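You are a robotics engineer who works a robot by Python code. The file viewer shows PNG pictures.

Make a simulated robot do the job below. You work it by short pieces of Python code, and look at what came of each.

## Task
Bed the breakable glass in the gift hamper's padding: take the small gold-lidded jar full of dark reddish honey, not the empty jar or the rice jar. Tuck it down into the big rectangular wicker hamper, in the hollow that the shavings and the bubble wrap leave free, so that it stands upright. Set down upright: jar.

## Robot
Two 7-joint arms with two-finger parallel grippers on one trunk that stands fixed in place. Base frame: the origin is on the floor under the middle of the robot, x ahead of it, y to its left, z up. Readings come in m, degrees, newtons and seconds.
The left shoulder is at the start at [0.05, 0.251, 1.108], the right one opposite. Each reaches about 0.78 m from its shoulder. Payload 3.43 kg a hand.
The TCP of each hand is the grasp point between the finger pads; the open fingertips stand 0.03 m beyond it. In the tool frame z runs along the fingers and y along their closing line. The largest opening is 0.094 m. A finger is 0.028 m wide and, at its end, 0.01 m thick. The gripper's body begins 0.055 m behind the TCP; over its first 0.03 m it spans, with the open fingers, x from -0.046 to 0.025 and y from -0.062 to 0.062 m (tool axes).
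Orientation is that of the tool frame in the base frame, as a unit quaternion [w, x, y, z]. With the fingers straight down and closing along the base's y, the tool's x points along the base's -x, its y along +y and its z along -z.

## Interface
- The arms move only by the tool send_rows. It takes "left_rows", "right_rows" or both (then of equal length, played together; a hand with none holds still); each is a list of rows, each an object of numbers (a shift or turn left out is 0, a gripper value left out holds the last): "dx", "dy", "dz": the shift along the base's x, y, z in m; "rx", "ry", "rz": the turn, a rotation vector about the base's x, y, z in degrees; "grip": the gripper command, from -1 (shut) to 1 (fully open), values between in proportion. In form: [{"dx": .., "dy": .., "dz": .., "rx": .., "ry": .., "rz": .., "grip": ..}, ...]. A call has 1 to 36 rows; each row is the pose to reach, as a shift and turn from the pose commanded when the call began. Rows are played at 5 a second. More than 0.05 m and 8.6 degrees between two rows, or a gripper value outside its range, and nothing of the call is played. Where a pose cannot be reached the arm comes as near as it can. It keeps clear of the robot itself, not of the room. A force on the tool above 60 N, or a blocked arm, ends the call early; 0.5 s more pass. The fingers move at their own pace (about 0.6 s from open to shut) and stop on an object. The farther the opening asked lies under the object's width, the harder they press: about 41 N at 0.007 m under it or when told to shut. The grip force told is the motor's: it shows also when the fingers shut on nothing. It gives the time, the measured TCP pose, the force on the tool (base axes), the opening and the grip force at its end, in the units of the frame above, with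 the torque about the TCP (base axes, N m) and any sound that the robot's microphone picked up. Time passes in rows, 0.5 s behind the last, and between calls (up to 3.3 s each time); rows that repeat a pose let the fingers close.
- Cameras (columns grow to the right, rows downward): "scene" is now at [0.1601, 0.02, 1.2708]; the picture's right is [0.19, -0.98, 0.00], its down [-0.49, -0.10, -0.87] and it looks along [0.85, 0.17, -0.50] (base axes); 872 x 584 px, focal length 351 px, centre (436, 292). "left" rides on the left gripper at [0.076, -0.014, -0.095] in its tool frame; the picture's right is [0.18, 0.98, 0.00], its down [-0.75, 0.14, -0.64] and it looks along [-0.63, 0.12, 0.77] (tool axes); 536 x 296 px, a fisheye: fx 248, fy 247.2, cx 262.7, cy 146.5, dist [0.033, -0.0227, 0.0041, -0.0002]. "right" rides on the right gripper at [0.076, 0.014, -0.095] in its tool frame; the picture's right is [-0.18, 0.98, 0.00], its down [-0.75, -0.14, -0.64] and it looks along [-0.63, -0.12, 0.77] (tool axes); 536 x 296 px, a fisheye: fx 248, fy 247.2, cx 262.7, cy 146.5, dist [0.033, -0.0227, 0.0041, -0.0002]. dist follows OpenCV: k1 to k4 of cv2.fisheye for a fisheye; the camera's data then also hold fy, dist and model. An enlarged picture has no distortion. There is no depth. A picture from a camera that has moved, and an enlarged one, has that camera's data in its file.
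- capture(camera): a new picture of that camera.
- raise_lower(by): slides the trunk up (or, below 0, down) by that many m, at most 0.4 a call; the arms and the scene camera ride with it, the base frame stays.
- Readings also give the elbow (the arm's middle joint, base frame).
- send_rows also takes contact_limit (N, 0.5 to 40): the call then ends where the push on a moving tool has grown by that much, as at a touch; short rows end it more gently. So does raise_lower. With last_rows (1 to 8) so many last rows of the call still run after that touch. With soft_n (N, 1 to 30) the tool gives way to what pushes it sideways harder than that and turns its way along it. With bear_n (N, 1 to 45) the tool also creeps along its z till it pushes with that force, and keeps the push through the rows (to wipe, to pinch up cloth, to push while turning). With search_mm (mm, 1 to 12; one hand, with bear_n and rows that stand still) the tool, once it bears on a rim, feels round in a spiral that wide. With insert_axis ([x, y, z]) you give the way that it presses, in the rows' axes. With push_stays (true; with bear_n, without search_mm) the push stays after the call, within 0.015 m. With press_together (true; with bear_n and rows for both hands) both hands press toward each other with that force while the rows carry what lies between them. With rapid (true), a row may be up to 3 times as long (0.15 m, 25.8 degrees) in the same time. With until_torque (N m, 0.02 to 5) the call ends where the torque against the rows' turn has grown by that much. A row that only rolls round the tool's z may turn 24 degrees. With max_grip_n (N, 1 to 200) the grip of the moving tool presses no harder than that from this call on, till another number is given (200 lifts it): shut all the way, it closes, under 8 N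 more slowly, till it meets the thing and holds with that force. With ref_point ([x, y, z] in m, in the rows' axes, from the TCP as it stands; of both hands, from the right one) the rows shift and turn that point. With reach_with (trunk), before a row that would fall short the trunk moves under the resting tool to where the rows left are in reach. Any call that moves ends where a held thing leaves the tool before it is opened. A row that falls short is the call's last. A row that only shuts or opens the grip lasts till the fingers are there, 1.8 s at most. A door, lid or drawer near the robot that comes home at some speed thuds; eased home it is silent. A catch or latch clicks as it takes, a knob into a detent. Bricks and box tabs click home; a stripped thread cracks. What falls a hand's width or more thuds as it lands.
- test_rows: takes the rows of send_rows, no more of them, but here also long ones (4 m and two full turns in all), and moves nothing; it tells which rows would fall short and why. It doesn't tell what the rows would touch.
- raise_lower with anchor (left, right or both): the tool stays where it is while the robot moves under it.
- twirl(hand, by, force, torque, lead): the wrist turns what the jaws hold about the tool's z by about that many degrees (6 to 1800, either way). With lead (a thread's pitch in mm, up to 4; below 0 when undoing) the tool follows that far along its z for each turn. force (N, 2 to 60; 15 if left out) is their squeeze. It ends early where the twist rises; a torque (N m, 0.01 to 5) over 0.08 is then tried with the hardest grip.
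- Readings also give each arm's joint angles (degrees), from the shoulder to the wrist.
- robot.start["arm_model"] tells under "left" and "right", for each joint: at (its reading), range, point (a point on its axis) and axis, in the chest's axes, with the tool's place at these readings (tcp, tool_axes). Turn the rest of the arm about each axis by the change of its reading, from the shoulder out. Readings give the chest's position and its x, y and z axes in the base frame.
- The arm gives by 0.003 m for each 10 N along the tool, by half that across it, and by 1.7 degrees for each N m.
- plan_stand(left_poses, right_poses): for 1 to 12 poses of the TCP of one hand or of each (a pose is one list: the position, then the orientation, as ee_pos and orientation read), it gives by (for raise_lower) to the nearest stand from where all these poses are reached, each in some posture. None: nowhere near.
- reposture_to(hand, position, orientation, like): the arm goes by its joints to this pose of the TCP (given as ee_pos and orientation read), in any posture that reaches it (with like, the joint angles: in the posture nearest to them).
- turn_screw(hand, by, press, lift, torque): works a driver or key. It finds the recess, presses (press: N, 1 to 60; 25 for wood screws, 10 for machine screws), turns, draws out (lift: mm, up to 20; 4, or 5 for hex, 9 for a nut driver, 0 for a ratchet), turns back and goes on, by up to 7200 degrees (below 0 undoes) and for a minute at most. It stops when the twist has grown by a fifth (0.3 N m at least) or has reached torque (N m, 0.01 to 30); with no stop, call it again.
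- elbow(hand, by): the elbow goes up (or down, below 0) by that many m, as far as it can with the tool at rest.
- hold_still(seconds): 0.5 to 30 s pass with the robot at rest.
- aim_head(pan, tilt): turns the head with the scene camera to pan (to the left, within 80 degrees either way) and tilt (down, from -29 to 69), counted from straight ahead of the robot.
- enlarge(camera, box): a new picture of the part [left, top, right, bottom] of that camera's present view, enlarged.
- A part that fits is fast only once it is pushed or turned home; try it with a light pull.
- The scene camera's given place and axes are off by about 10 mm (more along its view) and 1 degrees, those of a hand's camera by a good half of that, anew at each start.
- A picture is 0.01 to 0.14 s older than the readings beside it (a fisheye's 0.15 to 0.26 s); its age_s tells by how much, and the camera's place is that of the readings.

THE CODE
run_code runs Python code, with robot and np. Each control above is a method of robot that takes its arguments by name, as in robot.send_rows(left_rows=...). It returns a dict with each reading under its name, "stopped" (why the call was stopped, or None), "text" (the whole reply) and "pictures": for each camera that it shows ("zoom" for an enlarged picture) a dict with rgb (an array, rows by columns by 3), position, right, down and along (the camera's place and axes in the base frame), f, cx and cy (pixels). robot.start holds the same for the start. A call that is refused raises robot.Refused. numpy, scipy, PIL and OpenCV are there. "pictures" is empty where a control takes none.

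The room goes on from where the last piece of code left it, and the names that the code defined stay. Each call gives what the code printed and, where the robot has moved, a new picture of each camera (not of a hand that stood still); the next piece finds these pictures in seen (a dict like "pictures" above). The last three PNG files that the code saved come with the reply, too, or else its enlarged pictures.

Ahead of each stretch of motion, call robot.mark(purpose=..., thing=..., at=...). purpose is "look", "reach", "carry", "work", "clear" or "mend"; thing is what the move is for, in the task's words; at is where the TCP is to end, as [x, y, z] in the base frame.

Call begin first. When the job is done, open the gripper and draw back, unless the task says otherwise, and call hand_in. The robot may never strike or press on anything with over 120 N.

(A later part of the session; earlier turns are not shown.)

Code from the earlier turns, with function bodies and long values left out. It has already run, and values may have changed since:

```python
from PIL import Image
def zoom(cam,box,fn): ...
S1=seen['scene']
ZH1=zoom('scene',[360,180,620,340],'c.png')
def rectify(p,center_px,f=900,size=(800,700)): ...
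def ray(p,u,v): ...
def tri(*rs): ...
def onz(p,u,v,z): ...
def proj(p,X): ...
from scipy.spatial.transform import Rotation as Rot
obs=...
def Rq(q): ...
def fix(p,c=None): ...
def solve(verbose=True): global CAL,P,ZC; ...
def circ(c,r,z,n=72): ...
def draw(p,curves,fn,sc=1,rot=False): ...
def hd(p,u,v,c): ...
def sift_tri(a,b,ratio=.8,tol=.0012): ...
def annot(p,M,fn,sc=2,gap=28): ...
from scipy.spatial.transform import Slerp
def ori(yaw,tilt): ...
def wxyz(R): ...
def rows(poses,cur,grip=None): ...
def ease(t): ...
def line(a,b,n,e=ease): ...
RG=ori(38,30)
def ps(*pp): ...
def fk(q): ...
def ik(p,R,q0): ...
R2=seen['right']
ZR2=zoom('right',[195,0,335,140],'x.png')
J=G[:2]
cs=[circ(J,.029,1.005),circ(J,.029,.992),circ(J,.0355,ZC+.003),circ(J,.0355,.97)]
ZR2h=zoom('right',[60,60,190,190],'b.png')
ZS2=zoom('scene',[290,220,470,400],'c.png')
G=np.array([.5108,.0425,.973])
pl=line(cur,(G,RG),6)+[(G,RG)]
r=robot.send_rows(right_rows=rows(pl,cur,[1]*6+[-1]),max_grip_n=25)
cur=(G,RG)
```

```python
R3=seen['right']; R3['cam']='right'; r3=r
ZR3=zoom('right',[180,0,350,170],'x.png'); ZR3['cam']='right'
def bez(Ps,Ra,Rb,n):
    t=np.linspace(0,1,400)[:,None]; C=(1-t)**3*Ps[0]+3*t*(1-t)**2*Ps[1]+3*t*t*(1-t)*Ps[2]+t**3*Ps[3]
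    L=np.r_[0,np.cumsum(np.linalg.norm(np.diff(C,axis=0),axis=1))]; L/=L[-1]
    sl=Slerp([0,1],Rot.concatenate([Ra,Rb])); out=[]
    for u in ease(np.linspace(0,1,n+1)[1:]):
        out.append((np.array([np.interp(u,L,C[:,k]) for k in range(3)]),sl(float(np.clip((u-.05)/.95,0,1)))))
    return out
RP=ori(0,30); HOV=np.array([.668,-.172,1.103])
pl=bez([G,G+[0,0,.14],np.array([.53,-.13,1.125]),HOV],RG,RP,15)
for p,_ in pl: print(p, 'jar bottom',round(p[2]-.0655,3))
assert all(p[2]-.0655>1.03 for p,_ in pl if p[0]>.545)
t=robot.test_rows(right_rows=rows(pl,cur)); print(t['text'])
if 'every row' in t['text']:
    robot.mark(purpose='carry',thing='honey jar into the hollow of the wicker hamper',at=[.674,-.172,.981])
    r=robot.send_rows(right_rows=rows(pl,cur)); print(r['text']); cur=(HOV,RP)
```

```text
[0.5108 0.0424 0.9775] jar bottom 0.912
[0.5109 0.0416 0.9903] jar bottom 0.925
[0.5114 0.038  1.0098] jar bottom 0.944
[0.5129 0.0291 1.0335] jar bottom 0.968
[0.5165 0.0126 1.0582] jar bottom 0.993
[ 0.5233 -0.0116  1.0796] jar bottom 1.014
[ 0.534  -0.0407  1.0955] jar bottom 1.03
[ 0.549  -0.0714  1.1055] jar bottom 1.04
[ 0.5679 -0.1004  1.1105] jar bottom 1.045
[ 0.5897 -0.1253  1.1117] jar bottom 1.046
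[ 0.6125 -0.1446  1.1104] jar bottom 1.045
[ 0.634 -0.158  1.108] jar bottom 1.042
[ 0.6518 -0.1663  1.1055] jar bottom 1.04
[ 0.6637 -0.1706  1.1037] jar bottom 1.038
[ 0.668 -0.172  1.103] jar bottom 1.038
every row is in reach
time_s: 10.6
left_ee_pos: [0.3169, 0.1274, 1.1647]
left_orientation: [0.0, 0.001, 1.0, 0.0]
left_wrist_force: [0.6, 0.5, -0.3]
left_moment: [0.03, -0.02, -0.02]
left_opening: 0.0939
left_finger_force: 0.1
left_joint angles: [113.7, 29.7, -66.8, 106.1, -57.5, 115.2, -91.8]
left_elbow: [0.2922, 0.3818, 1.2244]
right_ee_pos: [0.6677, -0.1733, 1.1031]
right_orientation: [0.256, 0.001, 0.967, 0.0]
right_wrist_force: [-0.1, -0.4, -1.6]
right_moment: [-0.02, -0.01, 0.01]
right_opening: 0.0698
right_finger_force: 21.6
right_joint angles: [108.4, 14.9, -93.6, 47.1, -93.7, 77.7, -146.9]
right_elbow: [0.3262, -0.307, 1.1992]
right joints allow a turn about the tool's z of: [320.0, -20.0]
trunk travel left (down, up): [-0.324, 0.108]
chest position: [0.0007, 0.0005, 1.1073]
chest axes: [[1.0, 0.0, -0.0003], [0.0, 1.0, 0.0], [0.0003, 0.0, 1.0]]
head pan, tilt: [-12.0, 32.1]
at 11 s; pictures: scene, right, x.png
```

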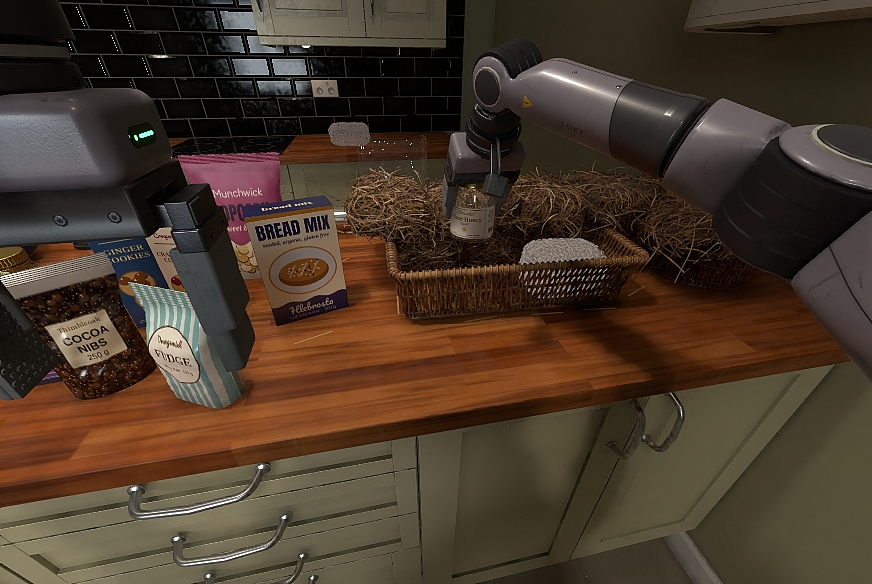

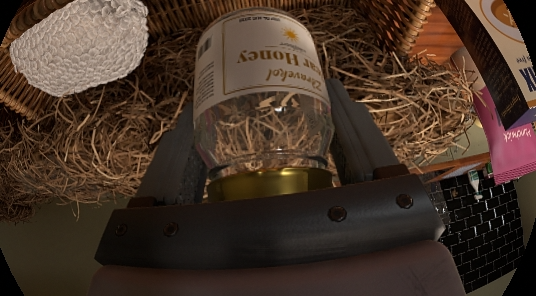

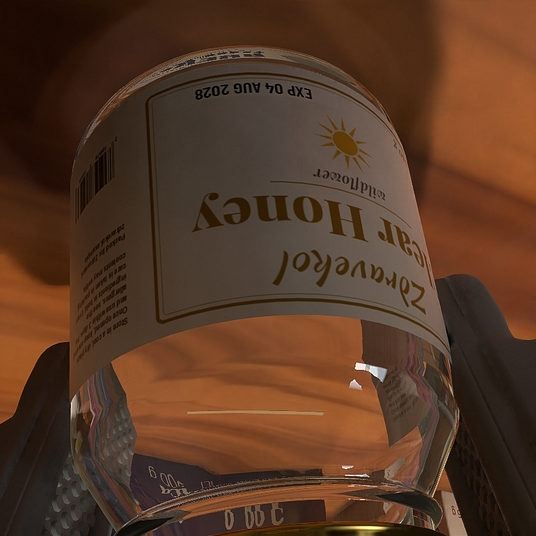

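```python
R4=seen['right']; R4['cam']='right'; r4=r; S4=seen['scene']; S4['cam']='scene'
c=robot.capture(camera='right'); print(c['text'], list(c.keys()))
ZR4a=zoom('right',[420,20,520,190],'a.png'); ZR4a['cam']='right'; Image.open('a.png').rotate(180).resize((1072,1072),Image.LANCZOS).save('a.png')
ZR4b=zoom('right',[110,0,420,120],'b.png'); ZR4b['cam']='right'; Image.open('b.png').rotate(180).resize((1072,1072),Image.LANCZOS).save('b.png')
ZS4=zoom('scene',[380,150,620,330],'c.png'); ZS4['cam']='scene'
```

```text
taken ['stopped', 'text', 'taken', 'pictures']
at 11 s; pictures: a.png, b.png, c.png
```

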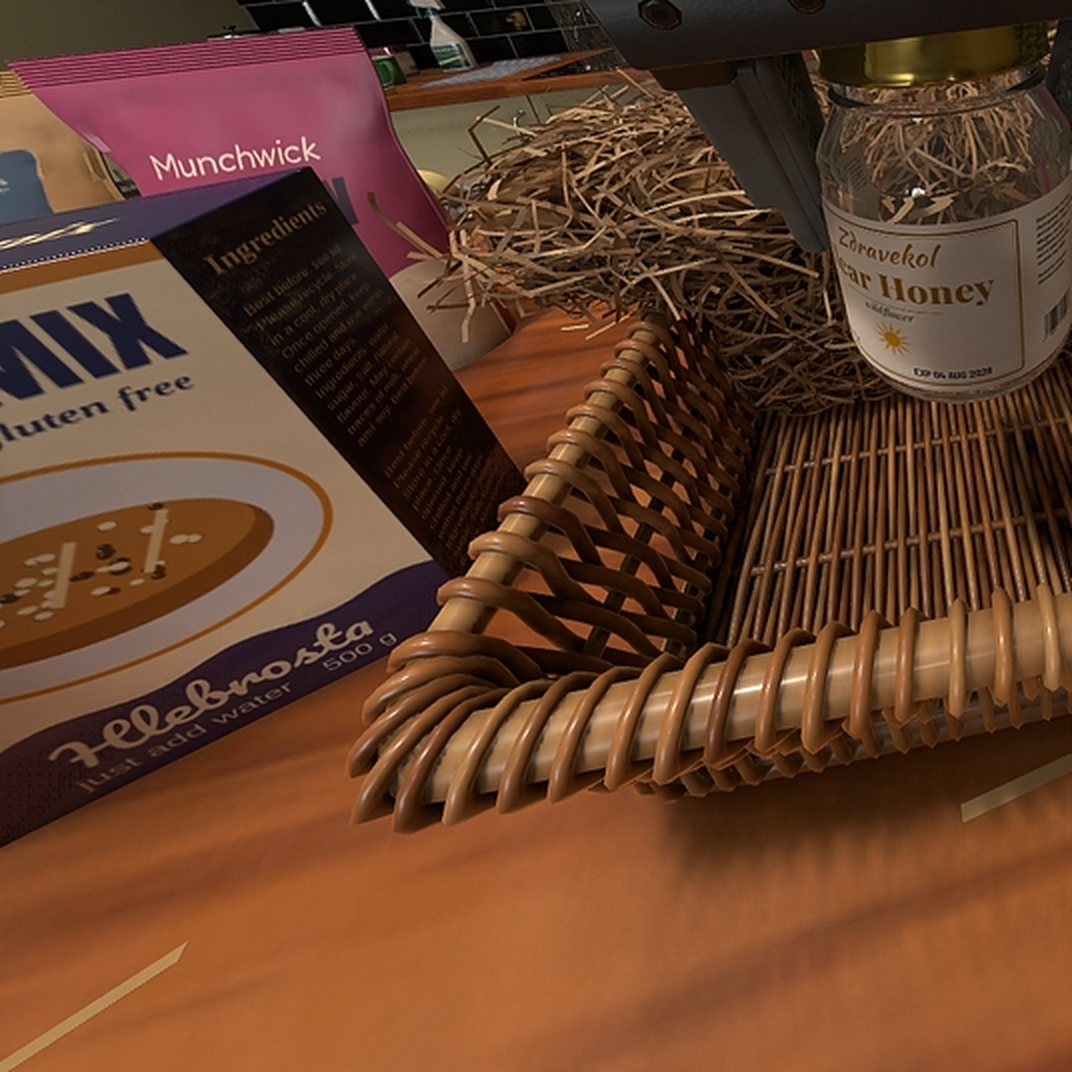

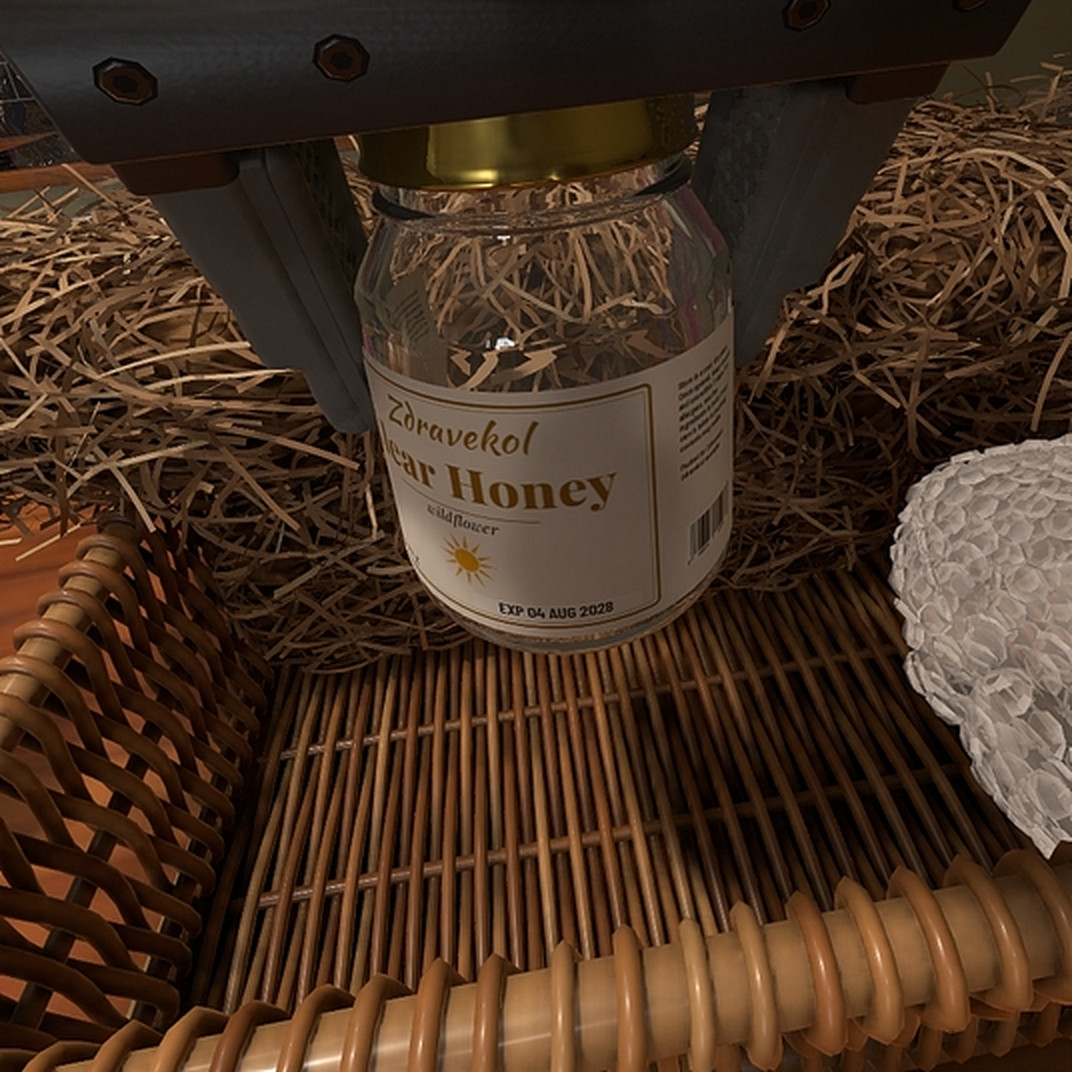

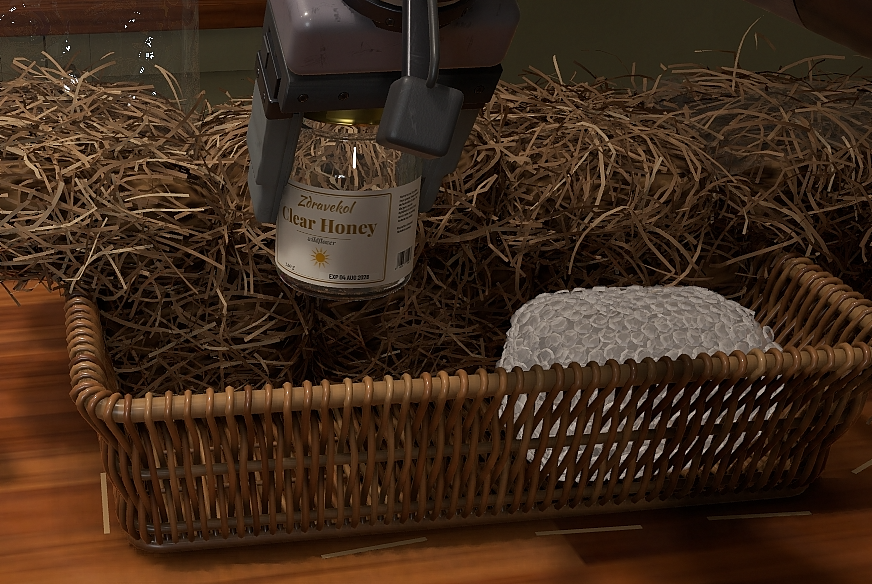

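```python
o,d=ray(ZR4a,535-430/2,535-182/2); u,v=proj(R4,o+d)[0]; print(u,v)
p=zoom('right',[int(u-18),int(v-18),int(u+18),int(v+18)],'a.png'); Image.open('a.png').rotate(180).save('a.png')
un=lambda u,v:(535.25-u/2,535.25-v/2)
F=fix(ZR4b)
print('shavings foot',[onz(F,*un(u,v),.917) for u,v in [(290,668),(440,652),(720,598),(850,570)]])
print('left foot',[onz(F,*un(u,v),.917) for u,v in [(275,690),(200,960)]])
print('rim',[onz(F,*un(u,v),1.005) for u,v in [(290,1040),(590,995),(950,915)]])
print('wrap',[onz(F,*un(u,v),z) for u,v,z in [(890,560,.98),(905,670,.96),(965,750,.97)]])
M=sift_tri(ZR4b,ZH1,.85,.002); M=M[(M[:,4]>.66)&(M[:,4]<.8)&(M[:,5]>-.26)&(M[:,5]<-.08)]; print(M[:,4:])
T=np.array([.678,-.176])
draw(ZR4b,[circ(T,.0355,.917),circ(T,.0355,.985)],'b.png',sc=2,rot=True)
```

```text
478.842627178165 122.04471147154626
shavings foot [array([ 0.7464, -0.0646,  0.917 ]), array([ 0.7396, -0.1223,  0.917 ]), array([ 0.7367, -0.2346,  0.917 ]), array([ 0.7366, -0.2908,  0.917 ])]
left foot [array([ 0.7387, -0.0607,  0.917 ]), array([ 0.6654, -0.0573,  0.917 ])]
rim [array([ 0.6114, -0.1119,  1.005 ]), array([ 0.6072, -0.1578,  1.005 ]), array([ 0.6047, -0.2168,  1.005 ])]
wrap [array([ 0.6879, -0.2676,  0.98  ]), array([ 0.6689, -0.261 ,  0.96  ]), array([ 0.6424, -0.2562,  0.97  ])]
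[[ 0.7201 -0.2583  1.0532]
 [ 0.7166 -0.2508  1.0502]
 [ 0.7156 -0.2496  1.0476]
 [ 0.6868 -0.1954  1.0902]
 [ 0.7059 -0.1835  1.0757]
 [ 0.7201 -0.1702  1.0809]
 [ 0.7309 -0.0951  0.9835]
 [ 0.733  -0.0951  0.9858]
 [ 0.7168 -0.0997  1.0406]]
at 11 s; pictures: a.png, b.png
```

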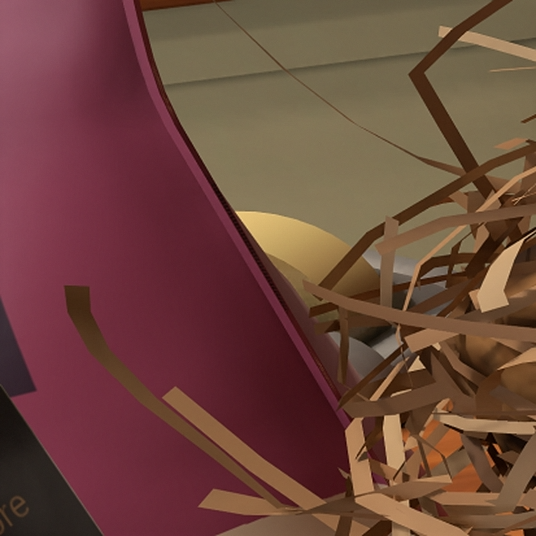

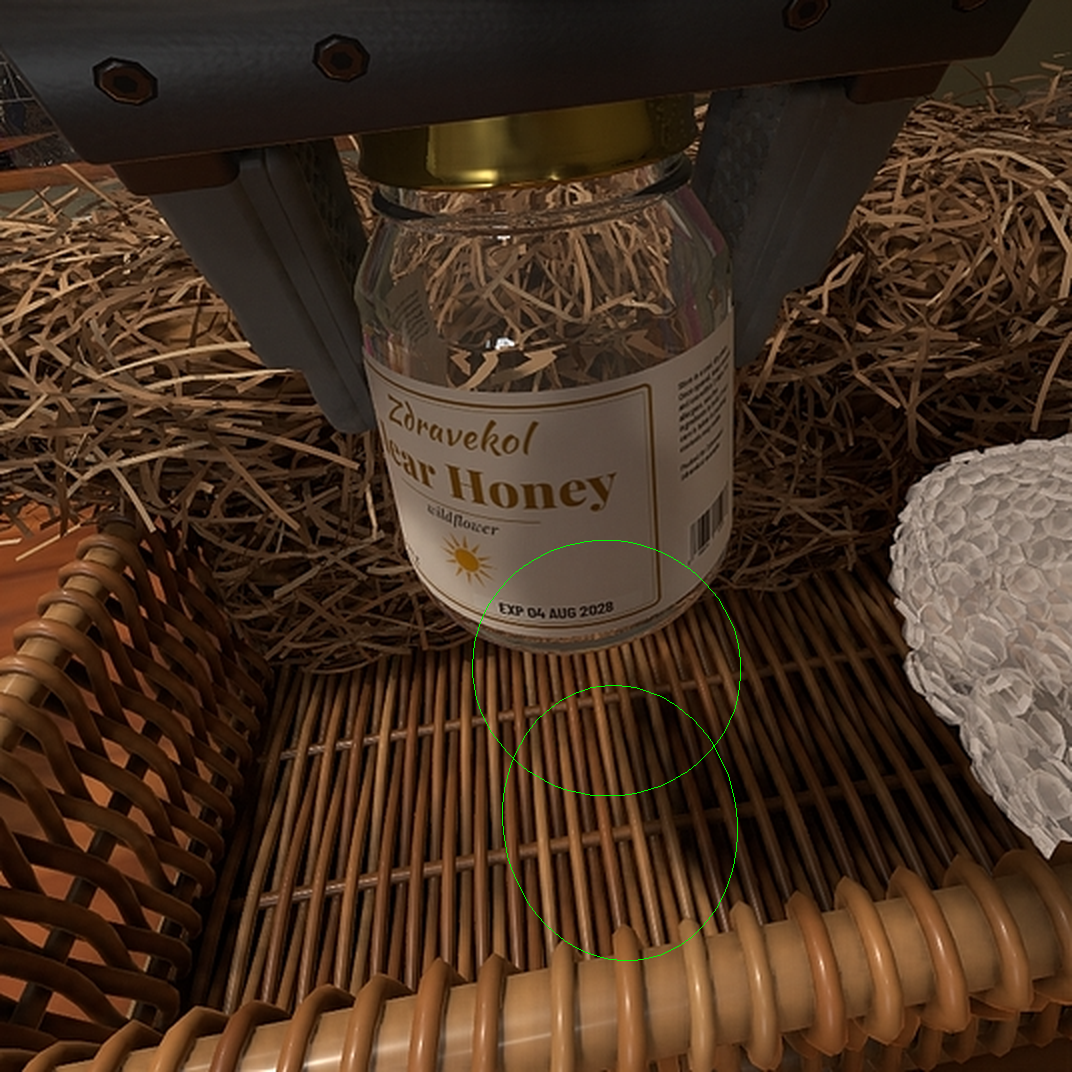

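```python
robot.mark(purpose='carry',thing='honey jar into the hollow of the wicker hamper',at=[.676,-.174,.981])
LOW=np.array([.676,-.174,.997])
pl=[(np.array([HOV[0]+(LOW[0]-HOV[0])*u*u,HOV[1]+(LOW[1]-HOV[1])*u,HOV[2]+(LOW[2]-HOV[2])*u]),RP) for u in ease(np.linspace(0,1,9)[1:])]
r=robot.send_rows(right_rows=rows(pl,cur)); cur=(LOW,RP)
def brief(r): print(r['stopped'],{k:r[k] for k in r if k.startswith('right_') or 'sound' in k})
brief(r)
if r['stopped'] is None and r['right_wrist_force'][2]<0.5 and np.hypot(*r['right_wrist_force'][:2])<3:
    r=robot.send_rows(right_rows=[dict(dz=-.003*k) for k in range(1,10)],contact_limit=3); print(r['text'])
```

```text
None {'right_ee_pos': [0.6767, -0.1759, 0.9977], 'right_orientation': [0.257, 0.001, 0.966, 0.0], 'right_wrist_force': [-0.4, 0.1, -2.0], 'right_moment': [0.01, 0.0, 0.0], 'right_opening': 0.0698, 'right_finger_force': 22.0, 'right_joint angles': [99.0, 18.4, -97.0, 54.2, -98.9, 67.6, -141.1], 'right_elbow': [0.336, -0.3282, 1.1495]}
time_s: 14.6
left_ee_pos: [0.3166, 0.1274, 1.1647]
left_orientation: [0.0, 0.0, 1.0, 0.0]
left_wrist_force: [0.0, 0.7, 0.5]
left_moment: [0.0, 0.01, 0.02]
left_opening: 0.0939
left_finger_force: 0.0
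left_joint angles: [113.7, 29.7, -66.8, 106.1, -57.5, 115.2, -91.8]
left_elbow: [0.2922, 0.3818, 1.2244]
right_ee_pos: [0.6766, -0.1756, 0.9823]
right_orientation: [0.257, 0.001, 0.966, 0.001]
right_wrist_force: [-0.5, 0.8, 0.3]
right_moment: [-0.01, 0.0, -0.01]
right_opening: 0.0698
right_finger_force: 21.1
right_joint angles: [97.6, 18.8, -97.6, 55.1, -99.8, 66.1, -140.1]
right_elbow: [0.3364, -0.3259, 1.144]
right joints allow a turn about the tool's z of: [320.0, -30.0]
trunk travel left (down, up): [-0.324, 0.108]
chest position: [0.0005, 0.0005, 1.1073]
chest axes: [[1.0, 0.0, 0.0], [0.0, 1.0, 0.0], [0.0, 0.0, 1.0]]
head pan, tilt: [-12.0, 32.1]
stopped in row 8 (right hand): the force on the tool changed by as much as was asked; the commanded pose now lies on the row's line, as far along as the tool got
at 15 s; pictures: scene, right
```

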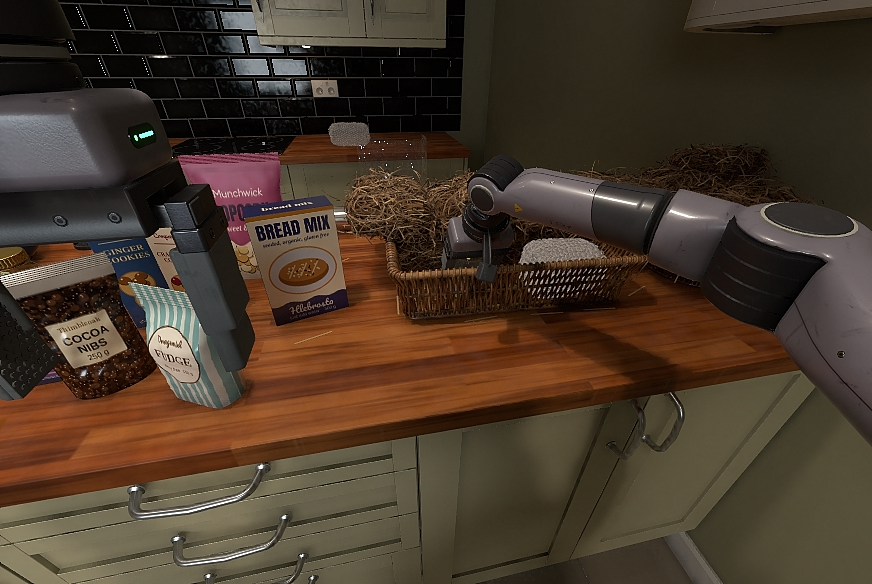

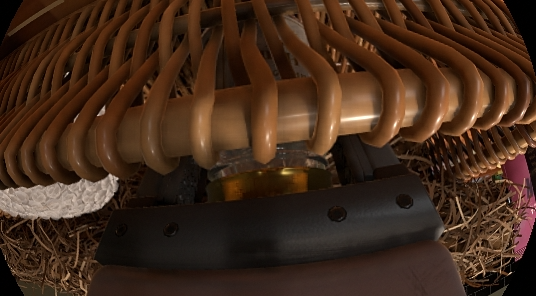

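```python
cur=(np.array(r['right_ee_pos']),RP)
END=cur[0]+np.array([-.10,0,.18])
robot.mark(purpose='clear',thing='honey jar in the wicker hamper',at=[float(x) for x in END])
pl=[cur]+line(cur,(END,RP),10)
r=robot.send_rows(right_rows=rows(pl,cur,1)); print(r['text'])
```

```text
time_s: 17.6
left_ee_pos: [0.3166, 0.1274, 1.1648]
left_orientation: [0.0, 0.0, 1.0, 0.0]
left_wrist_force: [0.1, 0.7, -0.4]
left_moment: [0.0, 0.0, 0.0]
left_opening: 0.0939
left_finger_force: 0.1
left_joint angles: [113.7, 29.7, -66.8, 106.1, -57.5, 115.2, -91.8]
left_elbow: [0.2922, 0.3818, 1.2244]
right_ee_pos: [0.5768, -0.1761, 1.1625]
right_orientation: [0.259, 0.001, 0.966, 0.001]
right_wrist_force: [-0.7, 0.3, -0.1]
right_moment: [0.04, 0.04, -0.02]
right_opening: 0.0936
right_finger_force: 0.1
right_joint angles: [117.0, 28.0, -90.5, 74.9, -92.0, 87.5, -132.9]
right_elbow: [0.2925, -0.3721, 1.2318]
right joints allow a turn about the tool's z of: [300.0, -30.0]
trunk travel left (down, up): [-0.324, 0.108]
chest position: [0.0005, 0.0005, 1.1073]
chest axes: [[1.0, 0.0, 0.0], [0.0, 1.0, 0.0], [0.0, 0.0, 1.0]]
head pan, tilt: [-12.0, 32.1]
at 18 s; pictures: scene, right
```

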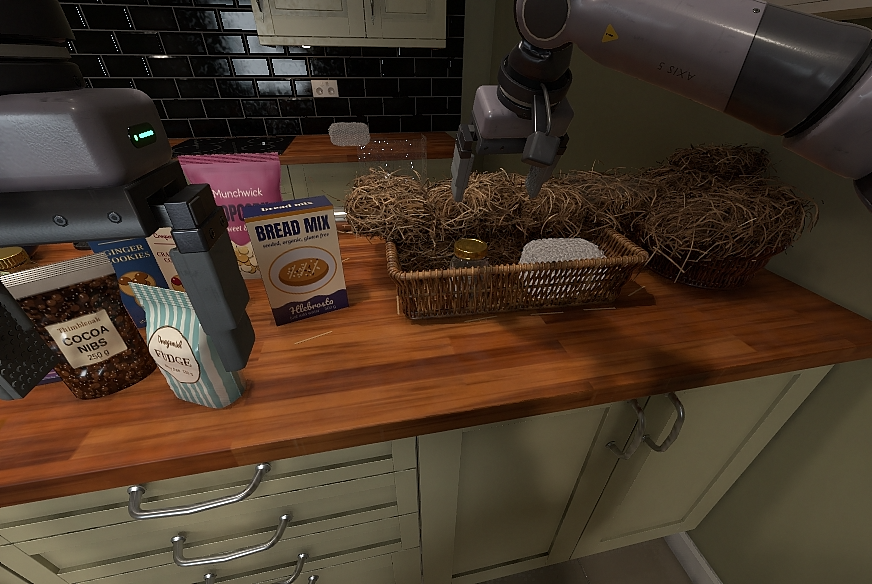

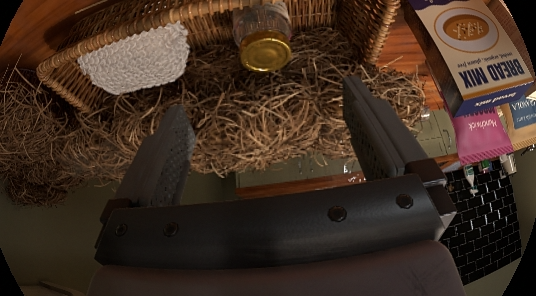

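```python
A=zoom('right',[200,0,330,100],'x.png'); A['cam']='right'
B=zoom('scene',[420,215,540,325],'x.png'); B['cam']='scene'
T=np.array([.6766,-.1756]); cs=[circ(T,.029,1.014),circ(T,.029,1.001),circ(T,.0355,.92)]
draw(A,cs,'a.png',sc=2,rot=True); draw(B,cs,'b.png')
Image.fromarray(np.clip(np.abs(seen['scene']['rgb'].astype(int)-S1['rgb'])*3,0,255).astype('u1')).save('c.png')
```

```text
at 18 s; pictures: a.png, b.png, c.png
```

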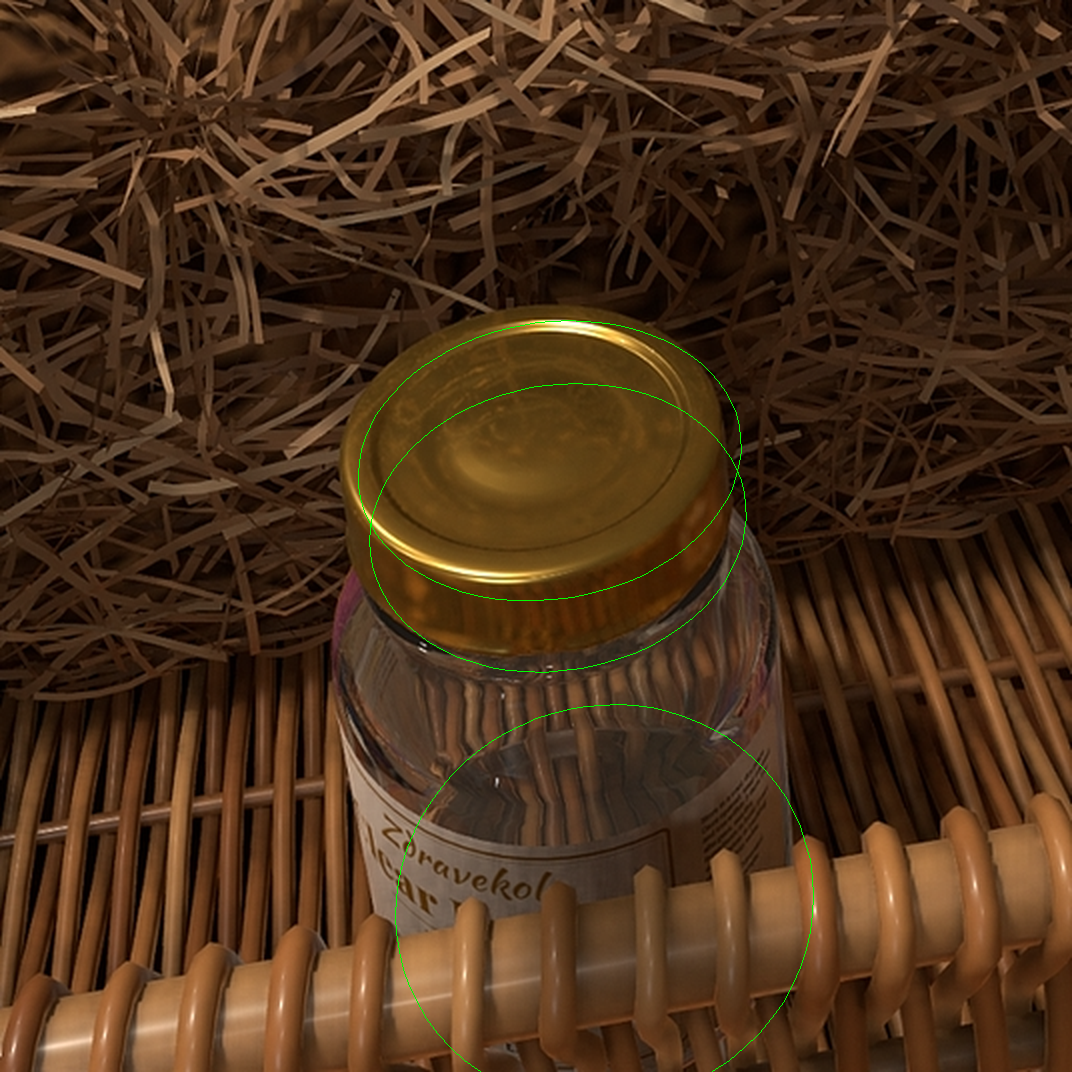

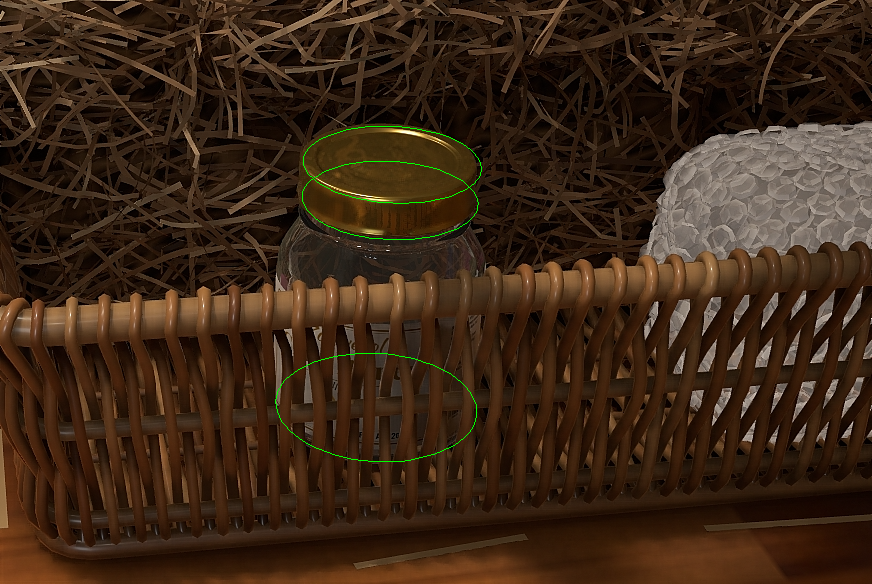

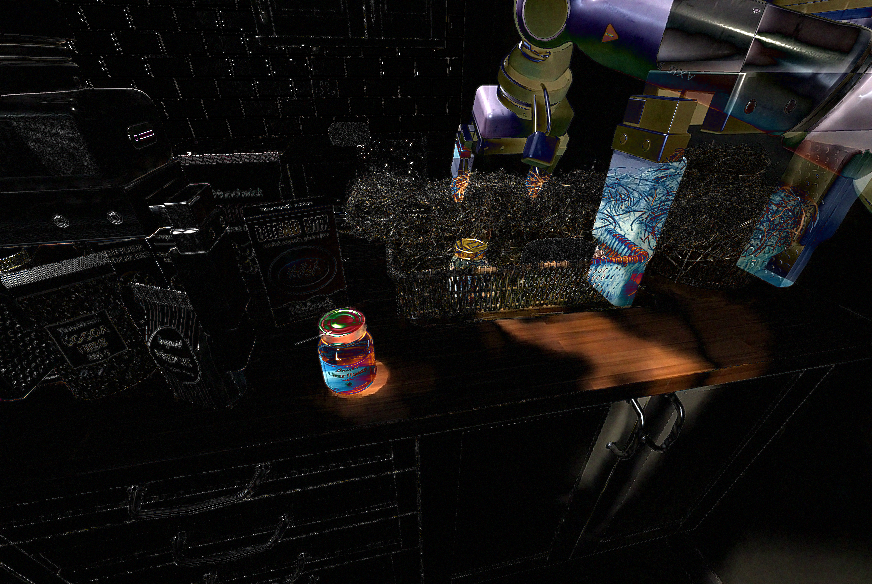

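Request:
hand_in()

```text
Handed in.
```

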